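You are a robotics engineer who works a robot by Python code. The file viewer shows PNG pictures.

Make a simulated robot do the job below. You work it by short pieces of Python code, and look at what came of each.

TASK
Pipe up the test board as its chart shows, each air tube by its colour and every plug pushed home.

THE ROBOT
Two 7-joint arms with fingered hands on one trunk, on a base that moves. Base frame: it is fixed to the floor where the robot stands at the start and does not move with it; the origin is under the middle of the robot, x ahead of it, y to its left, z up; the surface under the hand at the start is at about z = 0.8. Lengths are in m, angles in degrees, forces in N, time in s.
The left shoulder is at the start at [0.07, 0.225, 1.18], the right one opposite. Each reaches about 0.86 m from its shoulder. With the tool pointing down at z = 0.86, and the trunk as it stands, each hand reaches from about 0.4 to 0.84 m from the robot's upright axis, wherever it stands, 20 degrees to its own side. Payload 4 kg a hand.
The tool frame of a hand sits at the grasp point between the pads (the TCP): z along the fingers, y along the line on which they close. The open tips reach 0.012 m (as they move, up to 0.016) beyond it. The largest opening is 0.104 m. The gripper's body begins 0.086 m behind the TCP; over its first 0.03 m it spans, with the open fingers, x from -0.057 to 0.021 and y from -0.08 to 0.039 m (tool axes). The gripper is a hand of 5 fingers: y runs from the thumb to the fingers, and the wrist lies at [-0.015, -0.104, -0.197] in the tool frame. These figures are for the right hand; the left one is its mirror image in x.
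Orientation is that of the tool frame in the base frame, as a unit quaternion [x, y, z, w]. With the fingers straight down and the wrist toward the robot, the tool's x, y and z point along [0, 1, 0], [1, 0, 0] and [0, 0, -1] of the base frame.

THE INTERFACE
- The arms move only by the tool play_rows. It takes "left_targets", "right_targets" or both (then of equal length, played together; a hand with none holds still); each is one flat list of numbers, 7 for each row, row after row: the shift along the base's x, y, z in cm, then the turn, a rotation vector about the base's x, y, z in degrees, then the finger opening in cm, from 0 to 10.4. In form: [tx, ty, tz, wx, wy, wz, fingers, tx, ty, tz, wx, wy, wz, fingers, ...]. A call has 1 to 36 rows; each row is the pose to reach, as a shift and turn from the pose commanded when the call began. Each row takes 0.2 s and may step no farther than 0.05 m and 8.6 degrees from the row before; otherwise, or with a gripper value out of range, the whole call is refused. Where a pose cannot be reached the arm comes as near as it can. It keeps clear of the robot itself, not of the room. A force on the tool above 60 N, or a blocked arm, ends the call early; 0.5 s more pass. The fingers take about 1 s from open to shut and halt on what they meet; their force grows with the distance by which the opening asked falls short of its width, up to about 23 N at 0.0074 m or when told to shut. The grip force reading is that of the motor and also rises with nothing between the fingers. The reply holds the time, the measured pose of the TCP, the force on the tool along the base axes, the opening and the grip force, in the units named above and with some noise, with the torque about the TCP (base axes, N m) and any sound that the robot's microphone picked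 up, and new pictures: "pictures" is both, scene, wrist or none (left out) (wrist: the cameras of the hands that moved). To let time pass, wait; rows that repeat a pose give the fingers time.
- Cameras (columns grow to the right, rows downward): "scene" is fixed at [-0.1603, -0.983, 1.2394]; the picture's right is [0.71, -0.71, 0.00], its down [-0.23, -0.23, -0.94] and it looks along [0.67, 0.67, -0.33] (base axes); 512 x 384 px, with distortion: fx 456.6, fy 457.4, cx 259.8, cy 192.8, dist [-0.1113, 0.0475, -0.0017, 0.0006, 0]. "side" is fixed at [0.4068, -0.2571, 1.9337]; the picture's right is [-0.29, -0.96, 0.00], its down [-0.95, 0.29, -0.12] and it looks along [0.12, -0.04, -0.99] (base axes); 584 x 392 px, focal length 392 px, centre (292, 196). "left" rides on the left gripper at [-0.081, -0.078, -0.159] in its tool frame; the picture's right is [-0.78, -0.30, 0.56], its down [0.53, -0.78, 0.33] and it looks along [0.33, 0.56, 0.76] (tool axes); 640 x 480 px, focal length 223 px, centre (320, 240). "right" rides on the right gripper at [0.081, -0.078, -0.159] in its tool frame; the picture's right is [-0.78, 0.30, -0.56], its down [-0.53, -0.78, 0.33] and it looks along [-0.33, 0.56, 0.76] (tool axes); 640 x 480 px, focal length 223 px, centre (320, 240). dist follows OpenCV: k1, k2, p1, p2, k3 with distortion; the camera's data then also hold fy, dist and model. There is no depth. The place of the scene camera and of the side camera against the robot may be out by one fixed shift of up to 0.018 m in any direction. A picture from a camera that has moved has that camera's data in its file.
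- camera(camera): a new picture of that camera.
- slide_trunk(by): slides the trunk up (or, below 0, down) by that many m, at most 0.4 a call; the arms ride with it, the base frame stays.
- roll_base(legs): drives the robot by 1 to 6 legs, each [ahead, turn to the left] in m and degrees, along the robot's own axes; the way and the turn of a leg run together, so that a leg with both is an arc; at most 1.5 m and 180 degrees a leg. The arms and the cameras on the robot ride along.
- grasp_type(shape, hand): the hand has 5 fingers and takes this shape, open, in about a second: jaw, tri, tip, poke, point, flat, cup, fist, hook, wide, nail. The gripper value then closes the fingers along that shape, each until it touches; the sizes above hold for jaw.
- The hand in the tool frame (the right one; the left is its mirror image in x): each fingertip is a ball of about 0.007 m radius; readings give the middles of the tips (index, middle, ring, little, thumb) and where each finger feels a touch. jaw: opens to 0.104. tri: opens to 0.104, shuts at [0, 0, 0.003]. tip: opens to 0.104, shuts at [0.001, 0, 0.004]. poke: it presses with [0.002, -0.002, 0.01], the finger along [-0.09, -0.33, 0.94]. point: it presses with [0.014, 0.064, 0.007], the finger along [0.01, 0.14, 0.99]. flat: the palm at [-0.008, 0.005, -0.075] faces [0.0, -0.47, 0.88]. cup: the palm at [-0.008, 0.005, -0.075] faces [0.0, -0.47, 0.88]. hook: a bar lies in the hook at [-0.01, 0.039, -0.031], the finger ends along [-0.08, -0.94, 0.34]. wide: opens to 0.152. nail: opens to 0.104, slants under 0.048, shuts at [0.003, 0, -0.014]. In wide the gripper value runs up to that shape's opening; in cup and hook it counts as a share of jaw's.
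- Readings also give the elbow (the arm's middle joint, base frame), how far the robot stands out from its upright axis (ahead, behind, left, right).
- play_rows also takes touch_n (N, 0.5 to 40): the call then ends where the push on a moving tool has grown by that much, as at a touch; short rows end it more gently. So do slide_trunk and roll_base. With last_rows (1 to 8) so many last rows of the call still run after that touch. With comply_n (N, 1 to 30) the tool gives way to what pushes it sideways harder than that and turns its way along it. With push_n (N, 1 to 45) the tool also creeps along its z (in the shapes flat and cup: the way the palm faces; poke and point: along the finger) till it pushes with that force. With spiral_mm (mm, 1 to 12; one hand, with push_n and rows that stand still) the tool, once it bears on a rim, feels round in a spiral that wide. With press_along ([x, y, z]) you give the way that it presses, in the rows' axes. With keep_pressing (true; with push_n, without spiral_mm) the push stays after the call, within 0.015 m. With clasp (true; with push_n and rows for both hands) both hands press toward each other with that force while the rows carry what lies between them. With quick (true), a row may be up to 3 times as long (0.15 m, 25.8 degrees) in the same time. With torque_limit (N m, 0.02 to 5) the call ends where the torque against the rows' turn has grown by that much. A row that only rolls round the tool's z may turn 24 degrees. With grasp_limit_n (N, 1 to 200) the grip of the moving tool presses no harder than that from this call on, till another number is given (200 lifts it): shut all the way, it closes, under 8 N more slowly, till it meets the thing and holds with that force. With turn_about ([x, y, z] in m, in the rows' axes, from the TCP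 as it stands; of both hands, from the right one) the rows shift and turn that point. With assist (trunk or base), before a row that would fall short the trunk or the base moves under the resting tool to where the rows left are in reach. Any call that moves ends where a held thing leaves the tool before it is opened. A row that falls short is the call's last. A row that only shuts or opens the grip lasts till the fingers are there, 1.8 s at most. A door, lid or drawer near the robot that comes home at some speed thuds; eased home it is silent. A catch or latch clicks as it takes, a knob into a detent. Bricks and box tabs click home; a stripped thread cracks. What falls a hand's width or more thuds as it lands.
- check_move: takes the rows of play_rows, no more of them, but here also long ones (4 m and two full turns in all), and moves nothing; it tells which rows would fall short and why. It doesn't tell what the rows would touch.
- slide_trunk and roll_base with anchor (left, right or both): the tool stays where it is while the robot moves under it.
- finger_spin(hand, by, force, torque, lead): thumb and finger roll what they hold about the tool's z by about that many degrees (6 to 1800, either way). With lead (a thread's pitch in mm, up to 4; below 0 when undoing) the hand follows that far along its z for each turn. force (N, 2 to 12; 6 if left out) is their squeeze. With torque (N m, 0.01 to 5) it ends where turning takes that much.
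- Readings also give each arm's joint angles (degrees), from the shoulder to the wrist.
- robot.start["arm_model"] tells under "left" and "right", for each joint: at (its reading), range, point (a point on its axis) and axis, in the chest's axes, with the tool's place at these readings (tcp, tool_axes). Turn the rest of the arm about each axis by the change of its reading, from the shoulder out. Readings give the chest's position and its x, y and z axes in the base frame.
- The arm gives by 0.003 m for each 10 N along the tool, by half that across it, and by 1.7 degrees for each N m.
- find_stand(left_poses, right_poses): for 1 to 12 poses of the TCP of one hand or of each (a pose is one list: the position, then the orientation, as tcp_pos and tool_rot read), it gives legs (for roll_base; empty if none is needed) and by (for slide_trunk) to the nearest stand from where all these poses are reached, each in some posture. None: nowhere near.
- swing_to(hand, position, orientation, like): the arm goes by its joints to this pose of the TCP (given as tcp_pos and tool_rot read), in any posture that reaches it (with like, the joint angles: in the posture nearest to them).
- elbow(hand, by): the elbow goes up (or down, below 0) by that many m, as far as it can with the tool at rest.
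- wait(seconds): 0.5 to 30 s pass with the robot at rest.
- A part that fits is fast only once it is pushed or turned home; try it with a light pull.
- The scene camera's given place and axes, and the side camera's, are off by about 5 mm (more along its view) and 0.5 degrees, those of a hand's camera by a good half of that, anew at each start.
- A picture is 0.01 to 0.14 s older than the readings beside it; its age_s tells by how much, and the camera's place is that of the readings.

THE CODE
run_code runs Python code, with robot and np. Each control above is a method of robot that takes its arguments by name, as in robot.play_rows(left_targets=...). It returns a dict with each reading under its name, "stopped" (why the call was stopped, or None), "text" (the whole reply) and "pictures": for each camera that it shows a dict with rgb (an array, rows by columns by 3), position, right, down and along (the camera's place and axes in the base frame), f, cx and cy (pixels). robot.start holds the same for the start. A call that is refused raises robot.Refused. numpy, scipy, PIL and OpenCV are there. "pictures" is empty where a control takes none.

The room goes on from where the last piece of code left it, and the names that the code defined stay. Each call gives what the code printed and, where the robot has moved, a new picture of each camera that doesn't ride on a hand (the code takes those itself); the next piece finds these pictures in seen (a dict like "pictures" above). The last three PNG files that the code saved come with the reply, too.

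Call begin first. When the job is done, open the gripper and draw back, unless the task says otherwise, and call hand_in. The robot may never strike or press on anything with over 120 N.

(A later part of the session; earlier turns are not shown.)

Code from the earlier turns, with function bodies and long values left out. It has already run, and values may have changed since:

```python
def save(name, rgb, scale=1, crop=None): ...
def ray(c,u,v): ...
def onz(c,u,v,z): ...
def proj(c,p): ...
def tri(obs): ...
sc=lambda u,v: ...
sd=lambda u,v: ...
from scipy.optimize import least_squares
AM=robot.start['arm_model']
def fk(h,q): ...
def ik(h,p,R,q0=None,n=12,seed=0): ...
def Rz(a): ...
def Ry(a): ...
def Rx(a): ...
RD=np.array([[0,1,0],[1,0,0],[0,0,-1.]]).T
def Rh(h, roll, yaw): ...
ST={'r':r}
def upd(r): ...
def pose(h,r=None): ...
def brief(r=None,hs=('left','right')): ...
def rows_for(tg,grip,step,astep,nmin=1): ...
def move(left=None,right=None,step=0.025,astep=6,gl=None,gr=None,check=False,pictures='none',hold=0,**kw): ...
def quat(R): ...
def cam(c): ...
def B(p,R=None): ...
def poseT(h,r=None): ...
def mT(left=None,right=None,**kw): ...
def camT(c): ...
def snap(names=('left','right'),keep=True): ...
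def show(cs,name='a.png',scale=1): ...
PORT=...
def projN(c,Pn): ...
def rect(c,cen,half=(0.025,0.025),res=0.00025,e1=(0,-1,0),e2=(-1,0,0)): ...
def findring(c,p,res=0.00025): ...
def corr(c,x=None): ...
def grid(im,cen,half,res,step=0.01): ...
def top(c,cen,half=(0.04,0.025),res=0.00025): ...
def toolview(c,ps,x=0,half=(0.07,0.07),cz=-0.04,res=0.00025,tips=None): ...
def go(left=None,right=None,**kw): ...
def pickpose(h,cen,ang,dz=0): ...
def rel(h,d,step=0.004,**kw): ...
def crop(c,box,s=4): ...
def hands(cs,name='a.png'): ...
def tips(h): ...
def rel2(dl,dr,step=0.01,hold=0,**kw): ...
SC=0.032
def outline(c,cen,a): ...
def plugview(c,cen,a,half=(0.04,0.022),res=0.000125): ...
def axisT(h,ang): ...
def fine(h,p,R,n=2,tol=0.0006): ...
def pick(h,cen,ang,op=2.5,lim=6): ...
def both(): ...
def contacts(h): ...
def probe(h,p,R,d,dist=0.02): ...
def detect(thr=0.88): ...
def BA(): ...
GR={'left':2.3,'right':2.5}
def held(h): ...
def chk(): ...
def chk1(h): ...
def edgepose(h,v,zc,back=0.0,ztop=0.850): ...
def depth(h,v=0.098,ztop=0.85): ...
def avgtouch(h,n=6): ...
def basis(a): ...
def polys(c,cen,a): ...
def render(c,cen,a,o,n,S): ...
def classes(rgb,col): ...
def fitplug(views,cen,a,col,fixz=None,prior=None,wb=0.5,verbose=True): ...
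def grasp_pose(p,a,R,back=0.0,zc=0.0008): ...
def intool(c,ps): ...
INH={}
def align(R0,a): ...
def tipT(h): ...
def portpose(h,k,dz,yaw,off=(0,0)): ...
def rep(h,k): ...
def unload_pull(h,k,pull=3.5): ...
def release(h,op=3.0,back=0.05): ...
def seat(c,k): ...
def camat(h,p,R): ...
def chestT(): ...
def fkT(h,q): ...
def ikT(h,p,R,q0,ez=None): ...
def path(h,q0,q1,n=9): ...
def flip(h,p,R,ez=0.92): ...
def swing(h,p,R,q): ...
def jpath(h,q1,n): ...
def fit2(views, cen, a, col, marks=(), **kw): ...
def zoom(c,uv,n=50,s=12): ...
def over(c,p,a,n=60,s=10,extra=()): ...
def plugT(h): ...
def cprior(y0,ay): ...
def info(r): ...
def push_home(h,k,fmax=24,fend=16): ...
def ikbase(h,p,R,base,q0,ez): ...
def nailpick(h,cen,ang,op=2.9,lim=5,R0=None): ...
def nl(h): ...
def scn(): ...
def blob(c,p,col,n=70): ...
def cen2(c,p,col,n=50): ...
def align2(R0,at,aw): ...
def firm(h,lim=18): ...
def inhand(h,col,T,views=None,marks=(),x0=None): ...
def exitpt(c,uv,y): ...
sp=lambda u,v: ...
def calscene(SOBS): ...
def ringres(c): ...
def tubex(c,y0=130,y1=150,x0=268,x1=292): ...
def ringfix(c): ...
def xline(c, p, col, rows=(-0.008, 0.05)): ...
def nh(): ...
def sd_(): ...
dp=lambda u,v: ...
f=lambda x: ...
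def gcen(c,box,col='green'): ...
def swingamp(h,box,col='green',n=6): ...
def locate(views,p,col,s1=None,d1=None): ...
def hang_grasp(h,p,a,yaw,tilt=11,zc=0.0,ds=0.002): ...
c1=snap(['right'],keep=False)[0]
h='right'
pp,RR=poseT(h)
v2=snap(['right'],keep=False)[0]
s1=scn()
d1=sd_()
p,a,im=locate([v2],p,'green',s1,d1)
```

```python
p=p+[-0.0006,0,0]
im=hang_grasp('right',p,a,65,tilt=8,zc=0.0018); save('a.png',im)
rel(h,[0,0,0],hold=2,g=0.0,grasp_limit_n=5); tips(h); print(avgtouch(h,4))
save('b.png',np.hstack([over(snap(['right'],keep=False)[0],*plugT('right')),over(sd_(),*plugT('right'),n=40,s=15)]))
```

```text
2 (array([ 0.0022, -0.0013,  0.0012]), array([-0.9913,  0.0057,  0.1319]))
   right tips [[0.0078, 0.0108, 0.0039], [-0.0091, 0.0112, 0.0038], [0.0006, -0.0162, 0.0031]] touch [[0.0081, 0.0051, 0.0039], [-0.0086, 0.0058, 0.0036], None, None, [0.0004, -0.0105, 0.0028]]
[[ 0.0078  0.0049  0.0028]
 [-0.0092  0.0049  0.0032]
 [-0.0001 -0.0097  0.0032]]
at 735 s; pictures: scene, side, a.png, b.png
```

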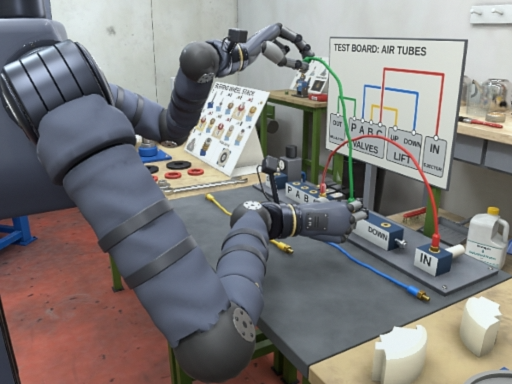

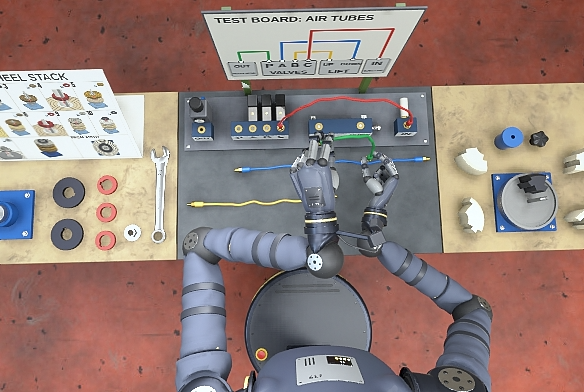

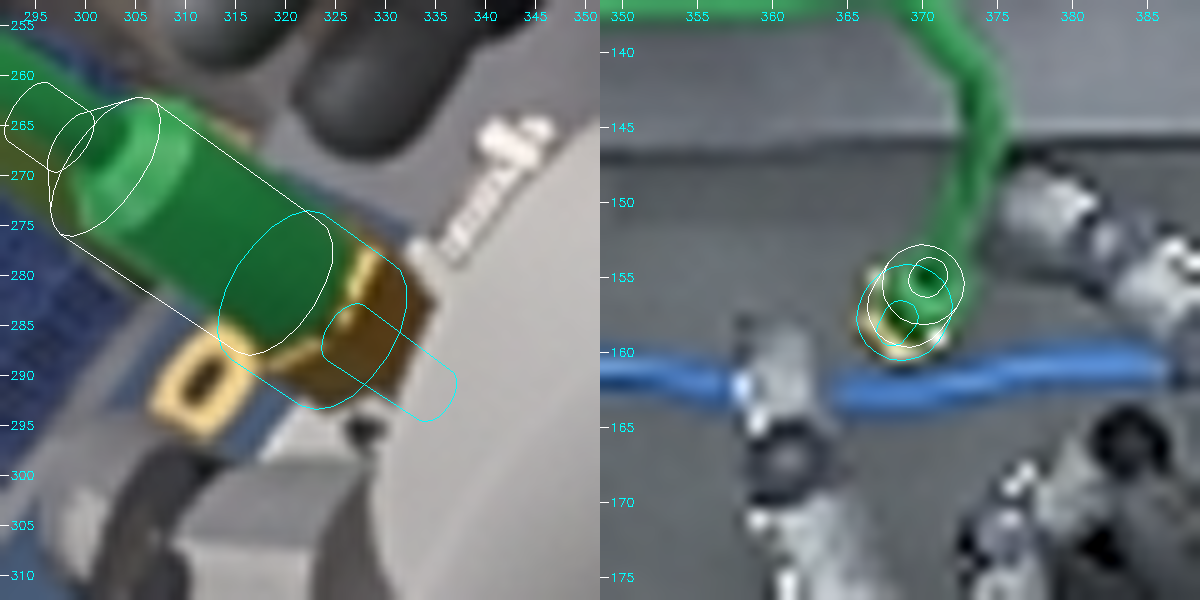

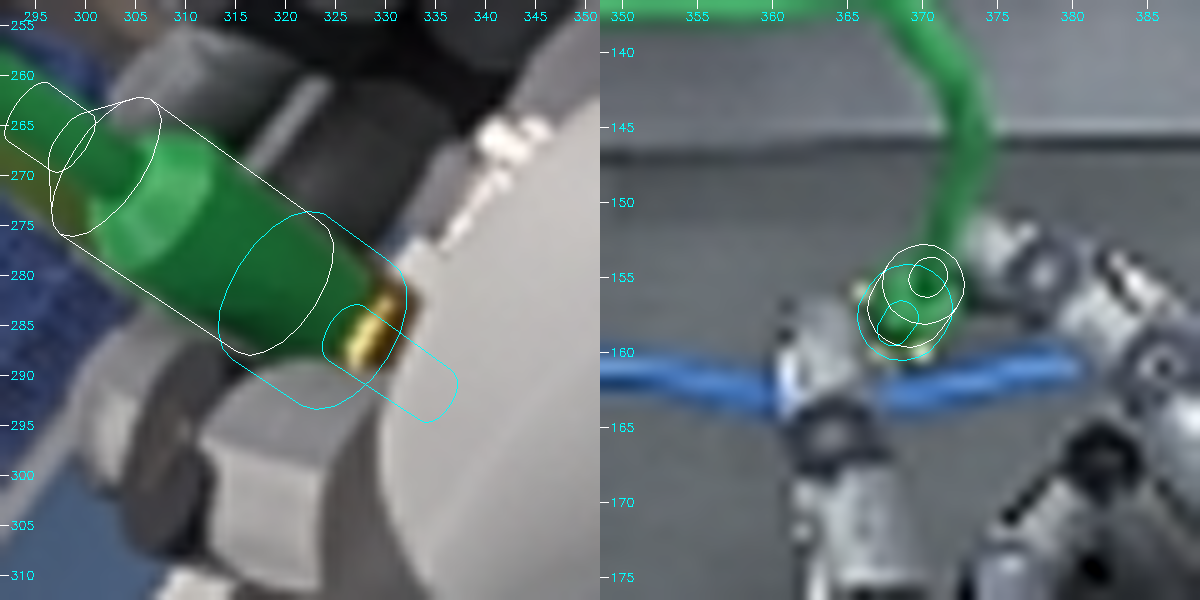

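```python
rel(h,[0,0,0],hold=3,grasp_limit_n=10); tips(h); rel(h,[0,0,0],hold=3,grasp_limit_n=15); tips(h); TR=avgtouch(h,4); print(TR); upd(robot.wait(seconds=5)); TR=avgtouch(h,4); print(TR); both()
save('b.png',np.hstack([over(snap(['right'],keep=False)[0],*plugT('right')),over(snap(['left'],keep=False)[0],*plugT('left'))]))
```

```text
right tips [[0.0093, 0.0097, 0.0037], [-0.0091, 0.01, 0.0043], [0.0015, -0.0148, 0.0029]] touch [[0.0086, 0.0046, 0.0029], [-0.0088, 0.0048, 0.0036], None, None, [0.0004, -0.0097, 0.0028]]
   right tips [[0.0093, 0.0097, 0.0037], [-0.0082, 0.0095, 0.0036], [0.0015, -0.0148, 0.0029]] touch [[0.0097, 0.0045, 0.0033], [-0.0077, 0.0056, 0.0027], None, None, [0.0016, -0.0101, 0.0028]]
[[ 0.0089  0.0047  0.003 ]
 [-0.0087  0.0053  0.0032]
 [ 0.001  -0.0101  0.003 ]]
[[ 0.008   0.0051  0.0034]
 [-0.0097  0.0044  0.003 ]
 [-0.0002 -0.0099  0.0031]]
t 746.1 stopped None
  left pT [ 0.6403 -0.2156  1.1954] F [0.18, 0.44, -0.43] w 0.0048 g 7.7 q [  61.   10.  -60.  122.  152.   98. -100.] elb [0.45 0.06 1.03]
  right pT [ 0.6651 -0.3547  0.9228] F [-0.12, -0.27, -0.01] w 0.007 g 14.8 q [ 21.  32. -54. 111. 133.  69. -16.] elb [ 0.26 -0.59  0.91]
   left tips [[-0.0085, 0.0088, 0.0044], [0.0093, 0.0096, 0.004], [0.0006, -0.0125, 0.0045]] touch [[-0.005, 0.0073, 0.0045], [0.0092, 0.0056, 0.0045], None, None, [-0.0003, -0.0079, 0.004]]
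   right tips [[0.0075, 0.01, 0.0054], [-0.0104, 0.0097, 0.004], [-0.0002, -0.0161, 0.0033]] touch [[0.0079, 0.0057, 0.0039], [-0.0102, 0.0041, 0.0027], None, None, [-0.0001, -0.0103, 0.0036]]
at 746 s; pictures: scene, side, b.png
```

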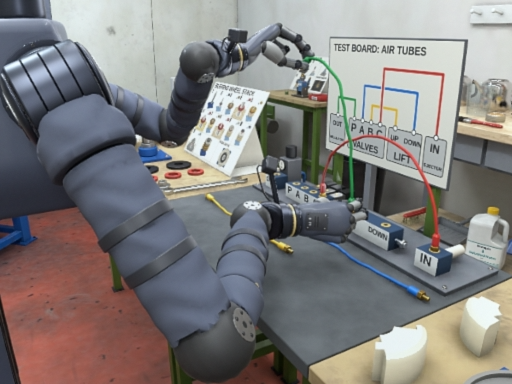

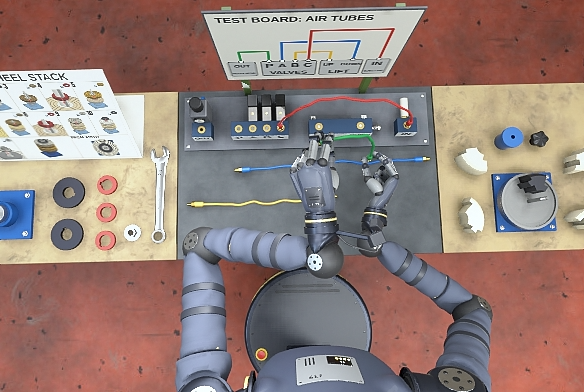

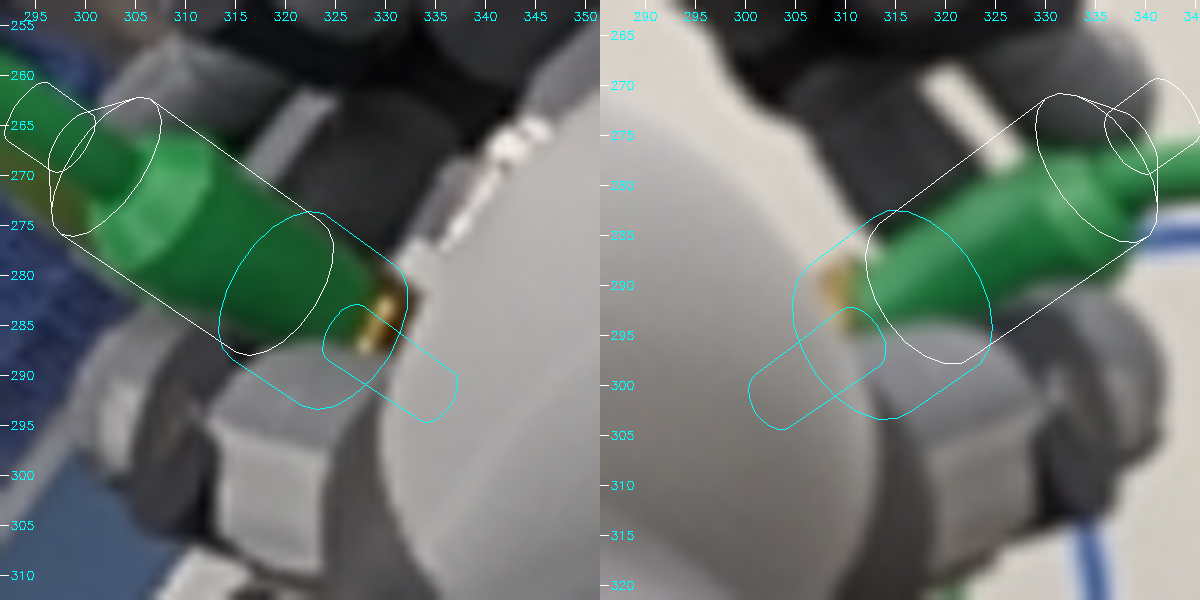

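```python
go(left=([0.66,-0.14,1.10],Rx(-55)@Ry(-58)@RD),right=([0.675,-0.31,0.95],Rh('right',82,55)),step=0.008,astep=2.5); chk()
go(left=([0.69,-0.05,0.96],Rh('left',82,42)),right=([0.69,-0.195,0.96],Rh('right',82,42)),step=0.008,astep=2.5,hold=3); chk(); both()
cs=snap(keep=False); show(cs)
HV={h:[intool(ringfix(c),poseT(h)) if c['name']!=h else intool(c,poseT(h)) for c in cs] for h in ('left','right')}
INH['left']=(np.array([0.005,-0.001,0.002]),np.array([0.995,0,0.1])); INH['right']=(np.array([-0.0005,-0.003,0.001]),INH['right'][1])
save('b.png',np.vstack([np.hstack([over(v,*INH[h],n=70,s=9) for v in HV[h]]) for h in ('left','right')]))
```

```text
t 755.0 stopped None
  left pT [ 0.6892 -0.0492  0.9603] F [0.23, 0.2, -0.08] w 0.0046 g 8.8 q [ 15.  39. -34. 113. 160.  36. -34.] elb [0.24 0.22 0.93]
  right pT [ 0.6909 -0.1963  0.961 ] F [-0.21, -0.16, -0.19] w 0.0074 g 14.8 q [ 34.  23. -60. 105. 148.  55. -24.] elb [ 0.33 -0.54  0.93]
   left tips [[-0.0085, 0.0088, 0.0044], [0.0093, 0.0096, 0.004], [-0.0007, -0.0127, 0.0029]] touch [[-0.0048, 0.0081, 0.004], [0.0083, 0.005, 0.0037], None, None, [-0.0004, -0.0078, 0.0033]]
   right tips [[0.0087, 0.0093, 0.0049], [-0.0087, 0.0103, 0.0043], [-0.0002, -0.0161, 0.0033]] touch [[0.008, 0.0048, 0.0032], [-0.0091, 0.0062, 0.0025], None, None, [-0.0001, -0.0097, 0.0035]]
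at 755 s; pictures: scene, side, a.png, b.png
```

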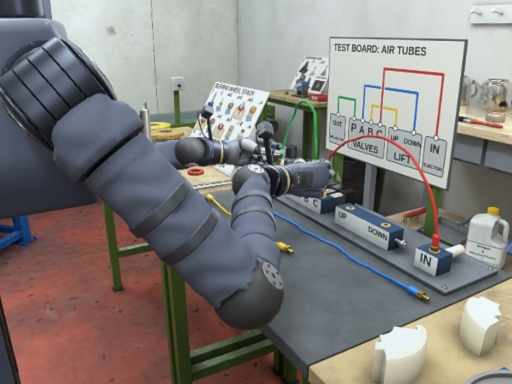

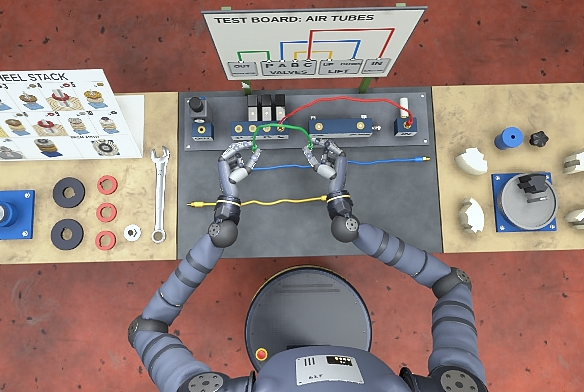

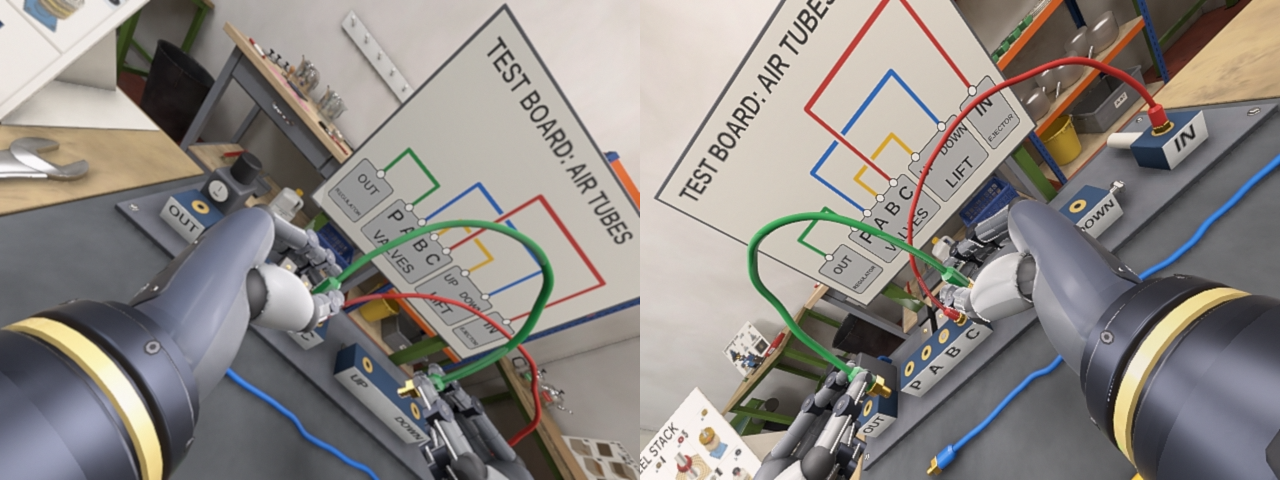

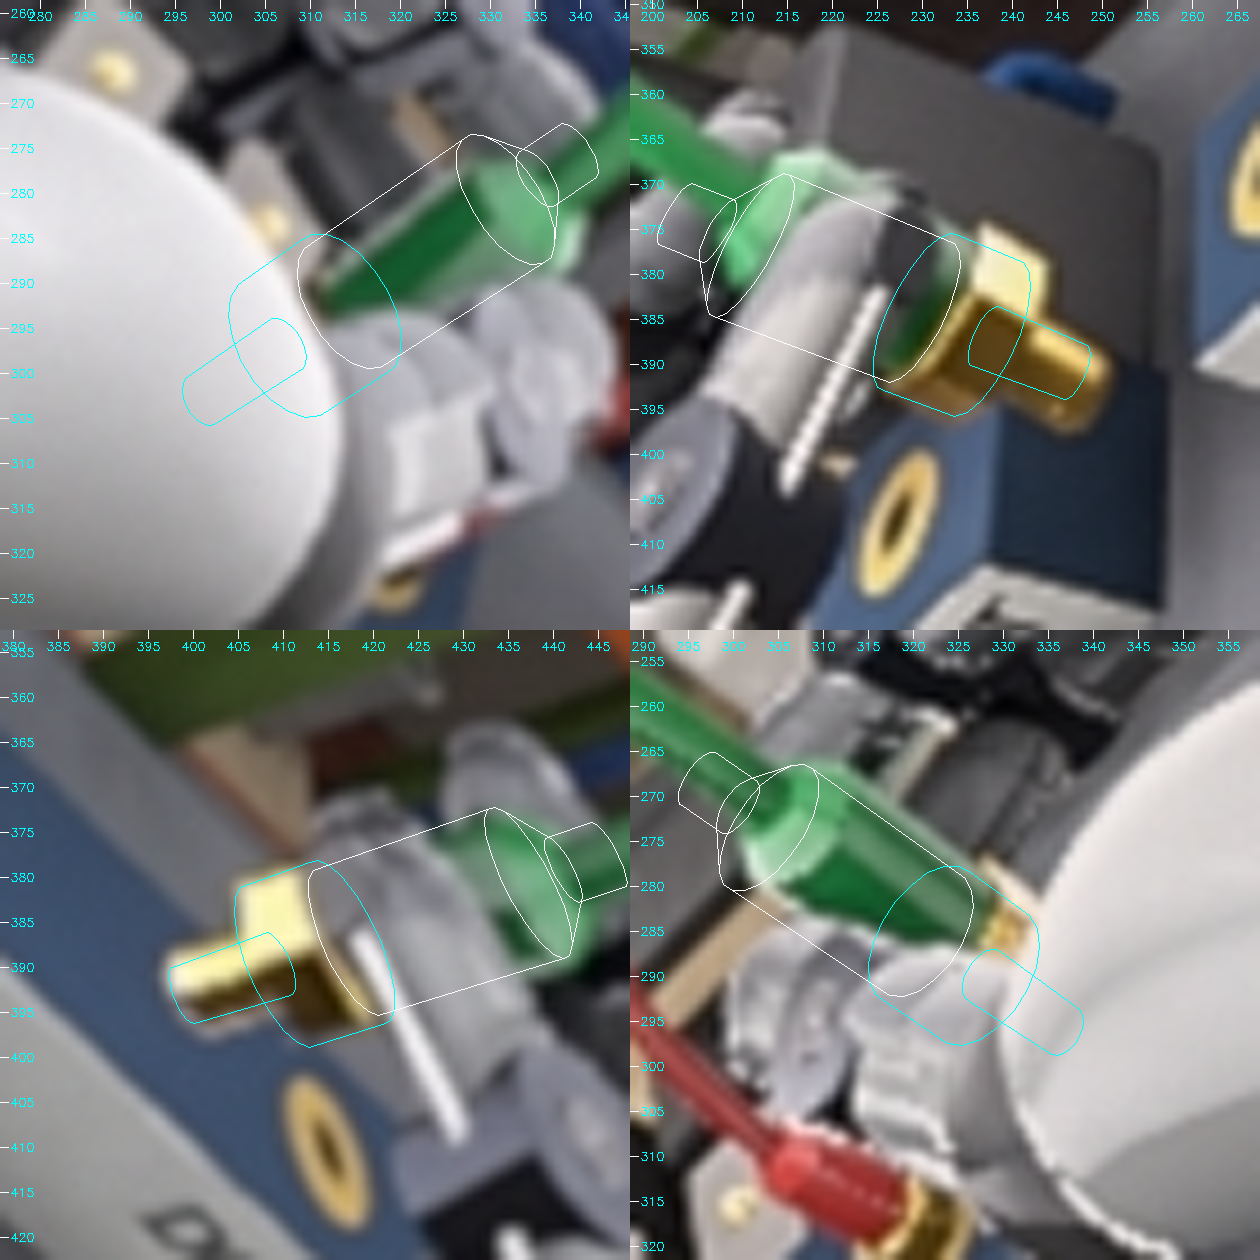

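```python
def markfit(h,marks,T,views,ay_sig=0.03):
    p0,a0=INH[h]; ym=((T[0,1]+T[1,1])/2+T[2,1])/2; s=1 if h=='left' else -1
    ay=(T[1,1]-T[0,1])/abs(T[1,0]-T[0,0]); cc=[corr(v) for v in views]
    def un(x):
        a=np.array([s,x[3],x[4]]); return x[:3],a/np.linalg.norm(a)
    def f(x):
        p,a=un(x)
        return np.r_[np.ravel([(proj(cc[i],p+a*(SC-s_))-[u,v])/0.6 for i,s_,u,v in marks]),(p[1]-a[1]*p[0]/a[0]-ym+0.0004)/0.0007,(a[1]-0.5*ay)/ay_sig]
    S=least_squares(f,np.r_[p0,a0[1],a0[2]],x_scale=[.001,.001,.001,.03,.03]); p,a=un(S.x); print(h,p,a,'tip',p+a*SC,np.round(S.fun,1)); INH[h]=(p,a)
TL=avgtouch('left',3); TR=avgtouch('right',3); print(TL,TR)
markfit('left',[(1,0,248,393.5),(1,0.047,210.5,372.5),(0,0.047,336,279.5)],TL,HV['left'],0.05)
markfit('right',[(0,0,398.3,392.5),(0,0.047,441,380.5),(1,0.047,303,272.3)],TR,HV['right'])
save('b.png',np.vstack([np.hstack([over(v,*INH[h],n=70,s=9) for v in HV[h]]) for h in ('left','right')]))
```

```text
[[-0.0052  0.0079  0.0042]
 [ 0.0079  0.006   0.0042]
 [ 0.0001 -0.0081  0.0041]] [[ 0.009   0.0048  0.003 ]
 [-0.009   0.0061  0.0025]
 [-0.0001 -0.0102  0.0028]]
left [ 0.0062 -0.0016  0.0037] [ 0.9982 -0.0596  0.0079] tip [ 0.0381 -0.0035  0.0039] [ 0.   0.   0.  -0.1 -0.2 -0.2 -0.4  0.2]
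right [-0.0019 -0.0027  0.0005] [-0.9855  0.0368  0.1659] tip [-0.0335 -0.0015  0.0058] [-0.1  0.  -0.8  0.8 -0.8 -0.8  0.1  0.1]
at 758 s; pictures: scene, side, b.png
```

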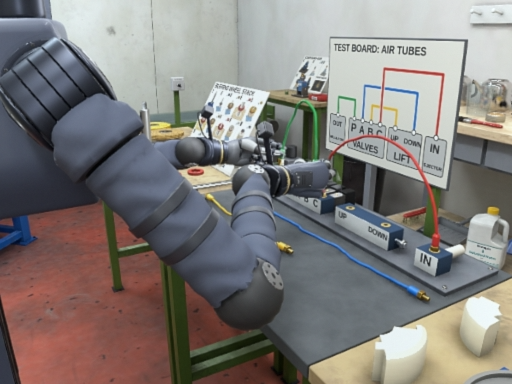

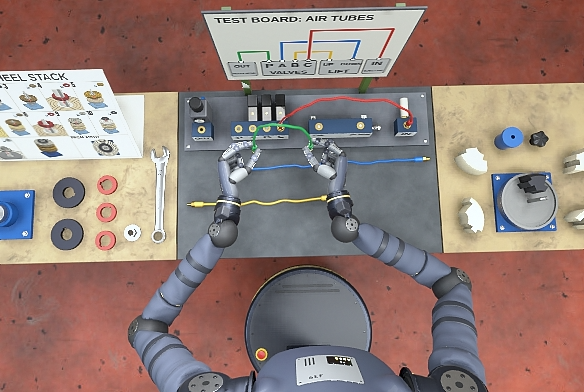

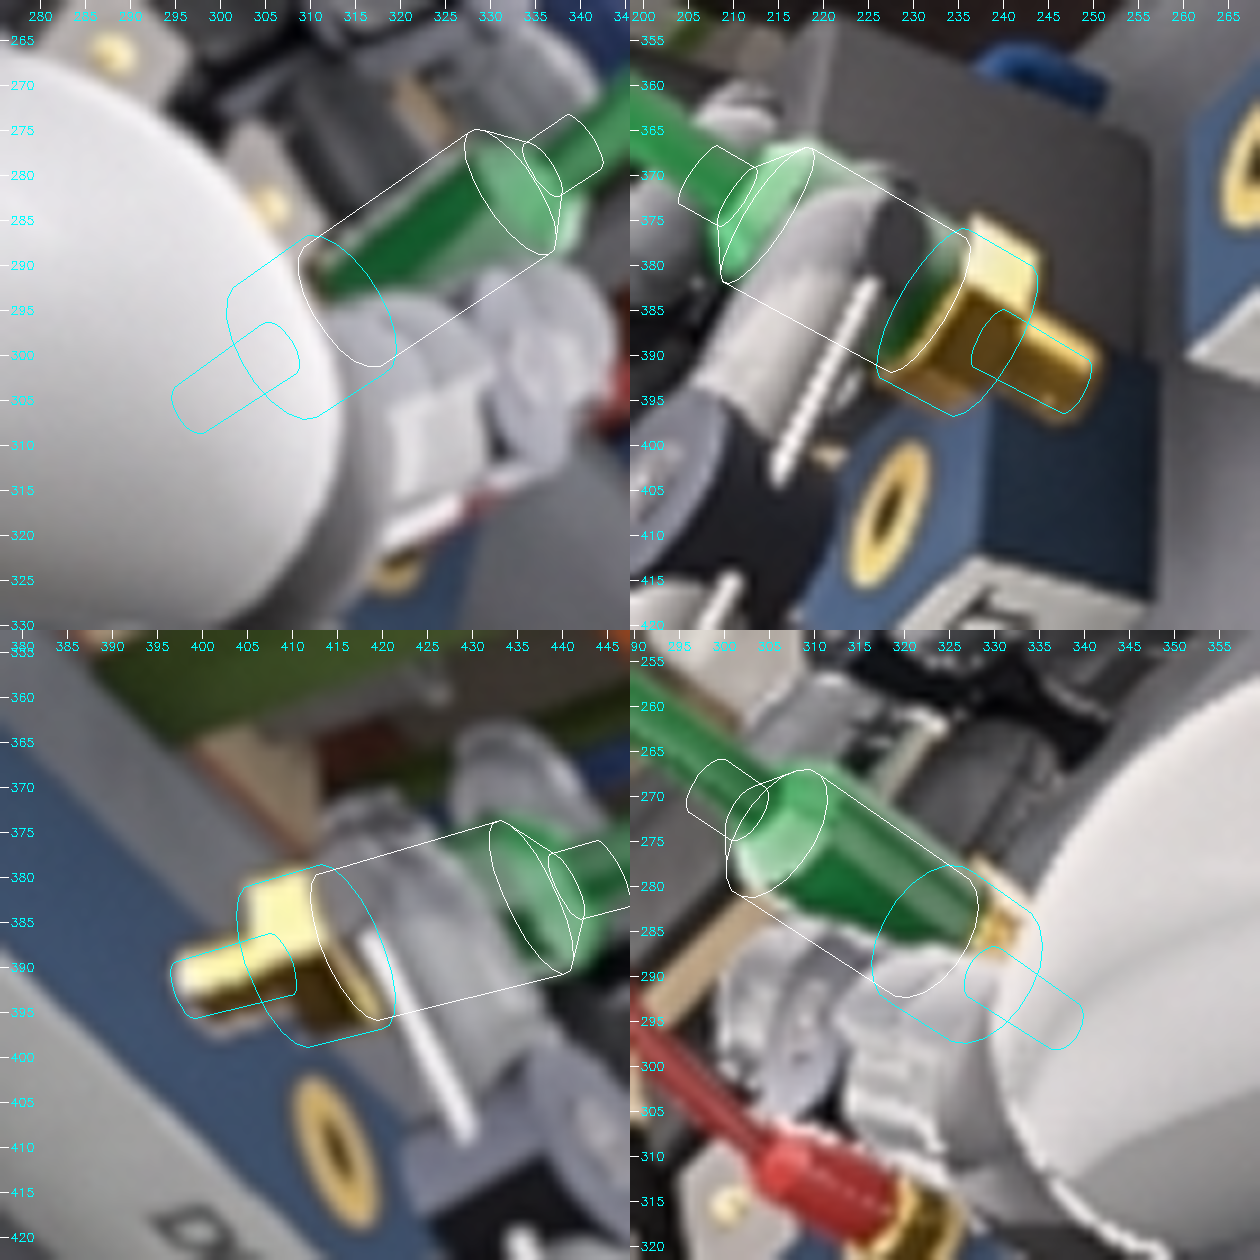

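```python
import inspect
from PIL import Image
cs=snap(['left','right'],keep=False); s1=scn(); d1=sd_()
Image.fromarray(np.hstack([cs[0]['rgb'],cs[1]['rgb']])).save('h.png')
Image.fromarray(s1['rgb']).resize((1024,768),Image.LANCZOS).save('s.png')
Image.fromarray(d1['rgb']).resize((1168,784),Image.LANCZOS).save('d.png')
both()
```

```text
t 758.0 stopped None
  left pT [ 0.6892 -0.0492  0.9605] F [0.07, 0.11, -0.3] w 0.0046 g 8.6 q [ 15.  39. -34. 113. 160.  36. -34.] elb [0.24 0.22 0.93]
  right pT [ 0.6909 -0.1965  0.9609] F [0.02, 0.17, -0.49] w 0.0077 g 14.5 q [ 34.  23. -60. 105. 148.  55. -24.] elb [ 0.33 -0.54  0.93]
   left tips [[-0.0085, 0.0088, 0.0044], [0.0093, 0.0096, 0.004], [-0.0007, -0.0127, 0.0029]] touch [[-0.0047, 0.0079, 0.0037], [0.0074, 0.0062, 0.0039], None, None, [0.0004, -0.0089, 0.0041]]
   right tips [[0.0092, 0.0107, 0.0041], [-0.0087, 0.0103, 0.0043], [-0.0002, -0.0161, 0.0033]] touch [[0.0092, 0.0049, 0.0029], [-0.0092, 0.006, 0.002], None, None, [0.0005, -0.0107, 0.0025]]
at 758 s; pictures: h.png, s.png, d.png
```

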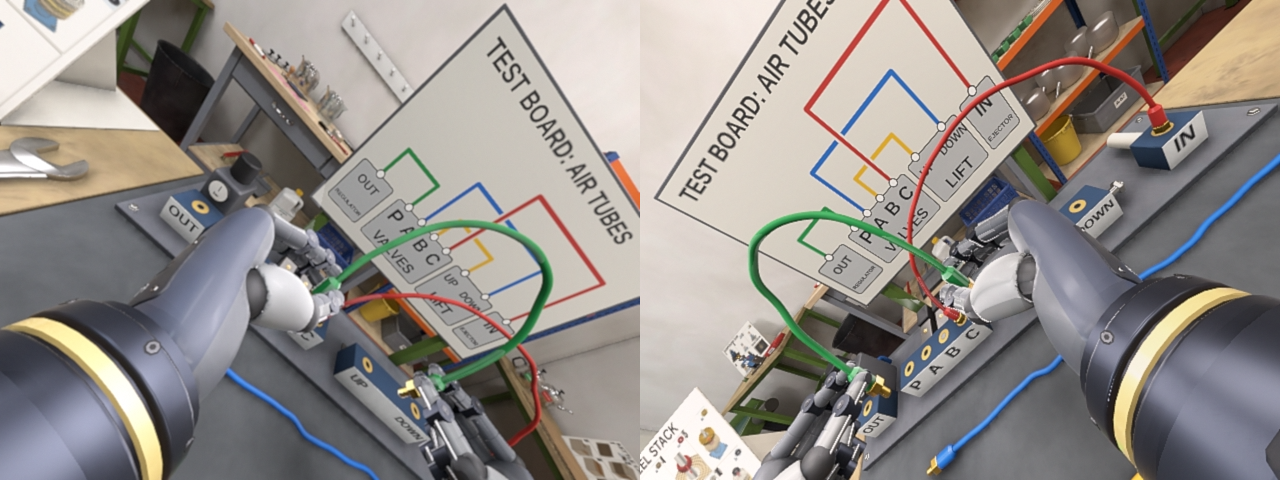

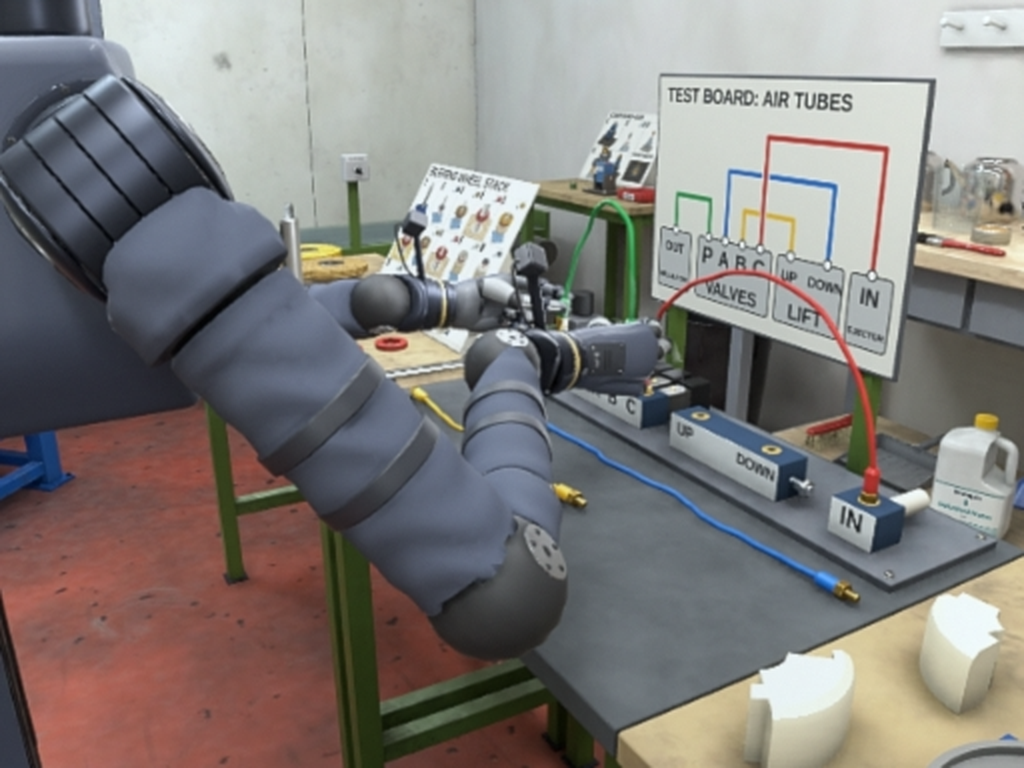

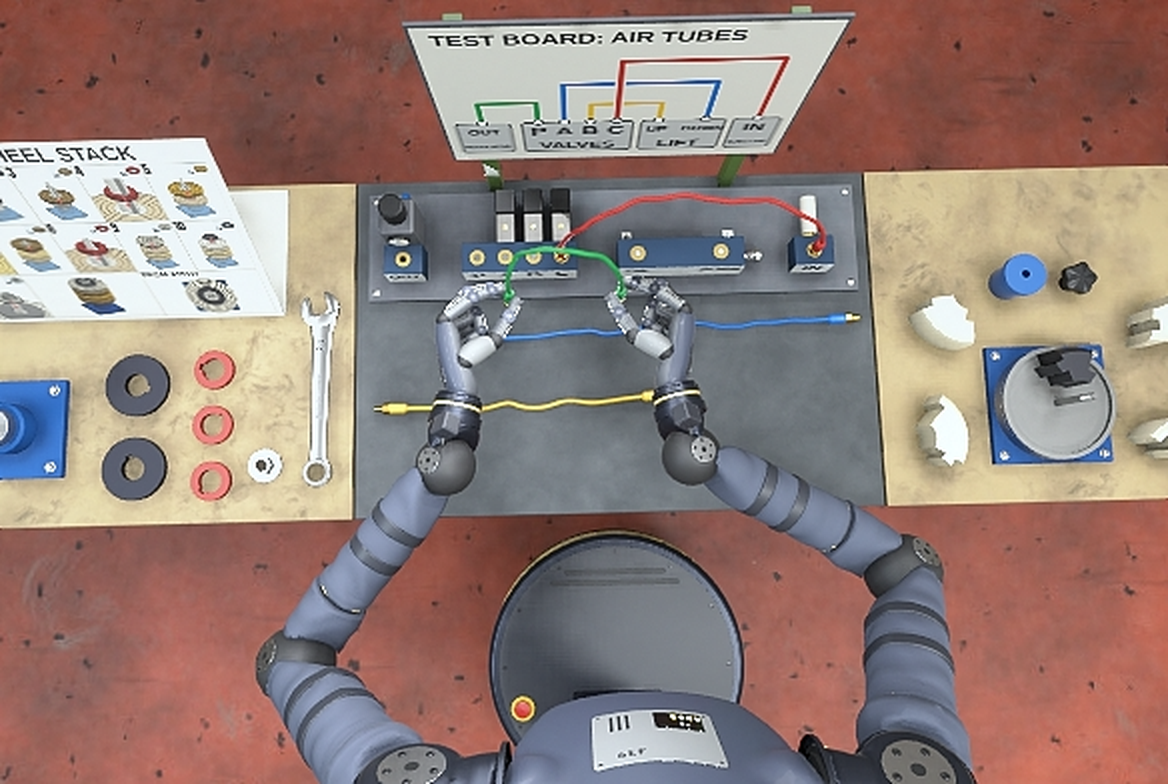

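```python
for yaw in (60,65,70,75):
    pl,Rl=portpose('left','OUT',0.04,yaw)
    print(yaw,pl,mT(left=(pl,Rl),right=(np.array([0.70,-0.10,0.955]),Rh('right',82,42)),check=True,step=0.01,astep=2)[:300])
    print(ikT('left',*portpose('left','OUT',-0.0125,yaw),np.array(ST['r']['left_joint angles']),ez=0.93))
print(AM['left']['range'])
```

```text
60 [0.7735 0.1079 0.9289] every row is in reach
left fingertips at the last pose, as now bent (base frame): [[0.784, -0.094, 0.938], [0.785, -0.093, 0.92], [0.726, -0.053, 0.904], [0.722, -0.049, 0.892], [0.768, -0.109, 0.929]]
right fingertips at the last pose, as now bent (base frame): [[0.66, -0.282, 0.963], [0.657, -0.28
(array([ 20.7554,  37.2878, -36.545 ,  79.2878, 110.8313,  31.5479,  21.2765]), np.float64(4.454634238663055e-05))
65 [0.7733 0.1076 0.9289] every row is in reach
left fingertips at the last pose, as now bent (base frame): [[0.783, -0.094, 0.938], [0.784, -0.092, 0.92], [0.722, -0.057, 0.904], [0.718, -0.054, 0.892], [0.768, -0.11, 0.929]]
right fingertips at the last pose, as now bent (base frame): [[0.66, -0.282, 0.963], [0.657, -0.284
(array([ 22.0866,  36.6632, -39.7455,  80.2234, 116.1331,  39.188 ,  16.6756]), np.float64(3.341400029258163e-05))
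70 [0.773  0.1074 0.9289] every row is in reach
left fingertips at the last pose, as now bent (base frame): [[0.782, -0.093, 0.938], [0.783, -0.092, 0.92], [0.718, -0.062, 0.904], [0.714, -0.06, 0.892], [0.769, -0.11, 0.929]]
right fingertips at the last pose, as now bent (base frame): [[0.66, -0.282, 0.963], [0.657, -0.284,
(array([ 23.7825,  35.7025, -42.9389,  80.5299, 119.7681,  46.7429,  13.7611]), np.float64(2.724652861943158e-05))
75 [0.7728 0.1071 0.9289] every row is in reach
left fingertips at the last pose, as now bent (base frame): [[0.782, -0.093, 0.938], [0.783, -0.091, 0.92], [0.715, -0.068, 0.904], [0.711, -0.065, 0.892], [0.77, -0.111, 0.929]]
right fingertips at the last pose, as now bent (base frame): [[0.66, -0.282, 0.963], [0.657, -0.284
(array([ 25.7306,  34.3893, -45.9956,  80.208 , 122.4606,  54.0604,  11.8185]), np.float64(2.3776069003446648e-05))
[[-66.0, 170.0], [-23.0, 147.0], [-147.0, 147.0], [2.0, 144.0], [-164.0, 164.0], [-115.0, 115.0], [-172.0, 172.0]]
at 758 s; pictures: scene, side
```

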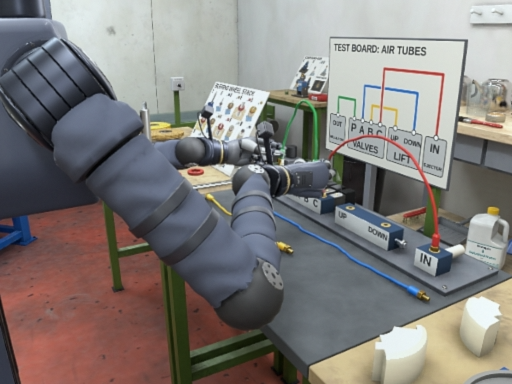

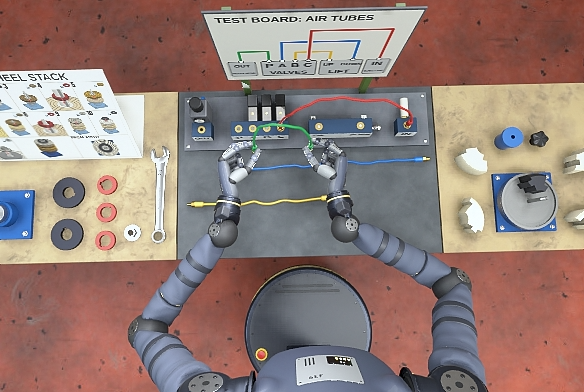

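```python
pl,Rl=portpose('left','OUT',0.03,72)
go(left=(pl+[-0.02,0,0.015],Rl),right=(np.array([0.70,-0.085,0.955]),Rh('right',82,42)),step=0.008,astep=2,hold=2); both(); chk()
cs=snap(['left','right'],keep=False); s1=scn(); d1=sd_()
show(cs,'h.png')
pL,aL=plugT('left')
save('o.png',np.hstack([over(cs[0],pL,aL),over(cs[1],pL,aL)]))
print(ringres(cs[0]),ringres(cs[1]))
```

```text
t 763.0 stopped None
  left pT [0.7524 0.1072 0.933 ] F [0.22, 0.27, -0.39] w 0.0046 g 8.7 q [ 11.  22. -15.  94. 125.  36. -16.] elb [0.23 0.15 0.88]
  right pT [ 0.6983 -0.084   0.9545] F [0.12, -0.05, -0.56] w 0.0077 g 14.9 q [ 36.   4. -64.  90. 141.  57. -24.] elb [ 0.35 -0.44  0.92]
   left tips [[-0.0085, 0.0088, 0.0044], [0.0093, 0.0096, 0.004], [-0.0007, -0.0127, 0.0029]] touch [[-0.0052, 0.008, 0.0046], [0.0086, 0.006, 0.0048], None, None, [0.0001, -0.0086, 0.0039]]
   right tips [[0.0092, 0.0107, 0.0041], [-0.0087, 0.0103, 0.0043], [-0.0002, -0.0161, 0.0033]] touch [[0.0085, 0.0047, 0.0033], [-0.0084, 0.0058, 0.0031], None, None, [0.0001, -0.0098, 0.0037]]
{'P': (array([-0.1, -0.3]), (np.float64(0.0), np.float64(0.25)))} {'OUT': (array([0.6, 0.2]), (np.float64(-1.25), np.float64(-1.25))), 'P': (array([0.7, 0.3]), (np.float64(-1.5), np.float64(-1.0))), 'UP': (array([1.1, 0.4]), (np.float64(-2.0), np.float64(0.0))), 'DOWN': (array([1.5, 0.3]), (np.float64(-2.25), np.float64(0.5)))}
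at 763 s; pictures: scene, side, h.png, o.png
```

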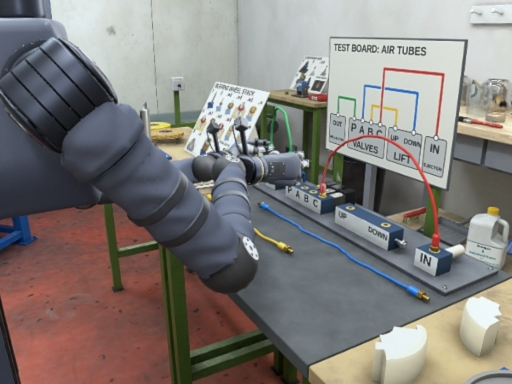

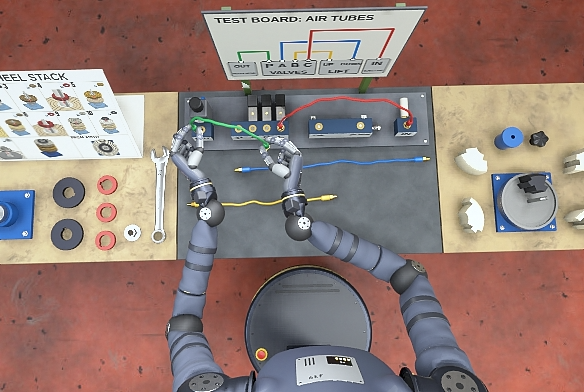

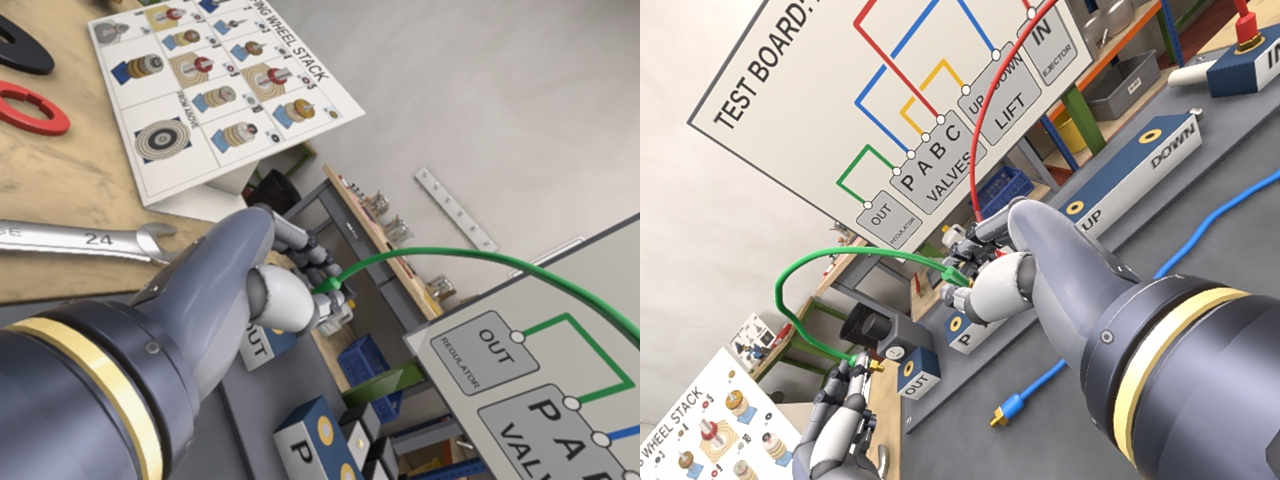

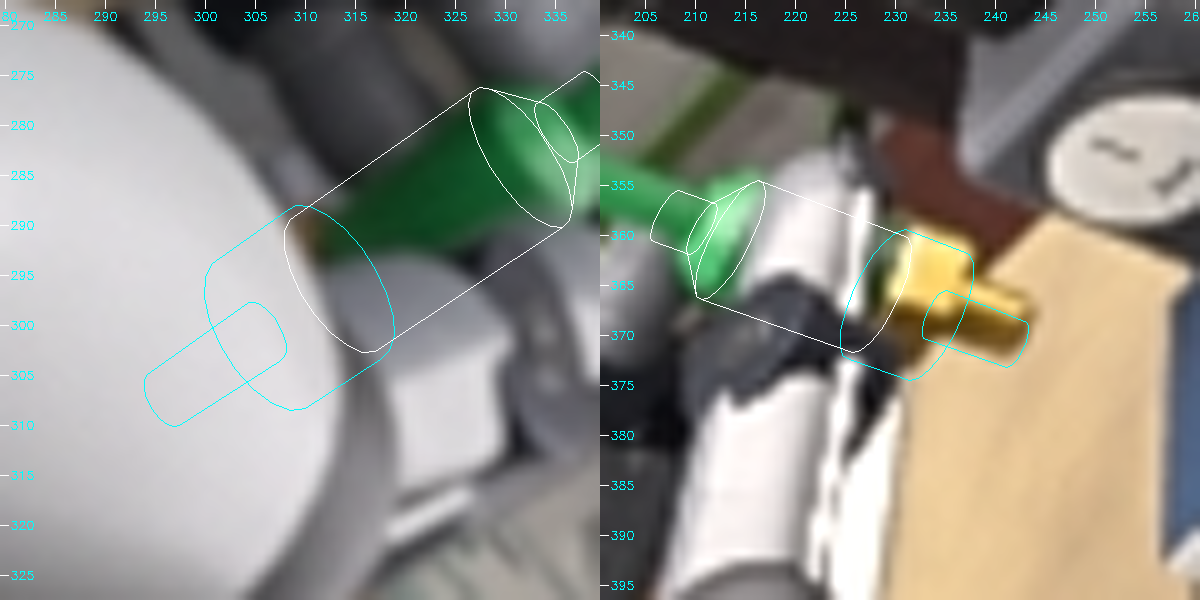

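```python
upd(robot.elbow(hand='left',by=0.05)); chk()
pl,Rl=portpose('left','OUT',0.02,72)
go(left=(pl,Rl),step=0.005,hold=1); chk()
pl,Rl=portpose('left','OUT',0.007,72)
go(left=(pl,Rl),step=0.004,hold=2); fine('left',pl,Rl); rep('left','OUT'); both(); chk()
cs=snap(['left','right'],keep=False)
pL,aL=plugT('left')
def circ(k,r=0.003,n=16): return [PORT[k]+[r*np.cos(t),r*np.sin(t),0] for t in np.linspace(0,2*np.pi,n,endpoint=False)]
rf=[ringfix(c) for c in cs]
save('o.png',np.hstack([over(cs[0],pL,aL),over(cs[1],pL,aL,extra=circ('OUT'))]))
print(ringres(cs[0]),ringres(cs[1]))
```

```text
left OUT tip-port mm [ 0.1 -0.5  6.3] axis [ 0.005 -0.002 -1.   ] F [-0.4 -0.1 -0.2] w 0.0046 g 8.0 | None []
t 768.9 stopped None
  left pT [0.7729 0.1068 0.8951] F [-0.39, 0.05, -0.21] w 0.0046 g 8.0 q [ 22.  34. -37.  84. 122.  47.   7.] elb [0.28 0.2  0.92]
  right pT [ 0.6984 -0.084   0.9546] F [0.34, 0.18, -0.11] w 0.0074 g 14.8 q [ 37.   4. -64.  90. 141.  57. -24.] elb [ 0.35 -0.43  0.92]
   left tips [[-0.0085, 0.0088, 0.0044], [0.0093, 0.0096, 0.004], [-0.0007, -0.0127, 0.0029]] touch [[-0.0054, 0.0075, 0.0041], [0.0081, 0.0061, 0.0037], None, None, [0.0008, -0.0077, 0.0042]]
   right tips [[0.0075, 0.0089, 0.0042], [-0.0087, 0.0103, 0.0043], [-0.0002, -0.0161, 0.0033]] touch [[0.0084, 0.0052, 0.0029], [-0.0085, 0.0047, 0.0034], None, None, [-0.0002, -0.0099, 0.0033]]
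{'P': (array([ 1. , -0.9]), (np.float64(1.75), np.float64(-0.5)))} {'P': (array([0.8, 0.1]), (np.float64(-1.25), np.float64(-1.25))), 'UP': (array([1.2, 0.3]), (np.float64(-2.0), np.float64(-0.25))), 'DOWN': (array([1.5, 0.3]), (np.float64(-2.25), np.float64(0.5)))}
at 769 s; pictures: scene, side, o.png
```

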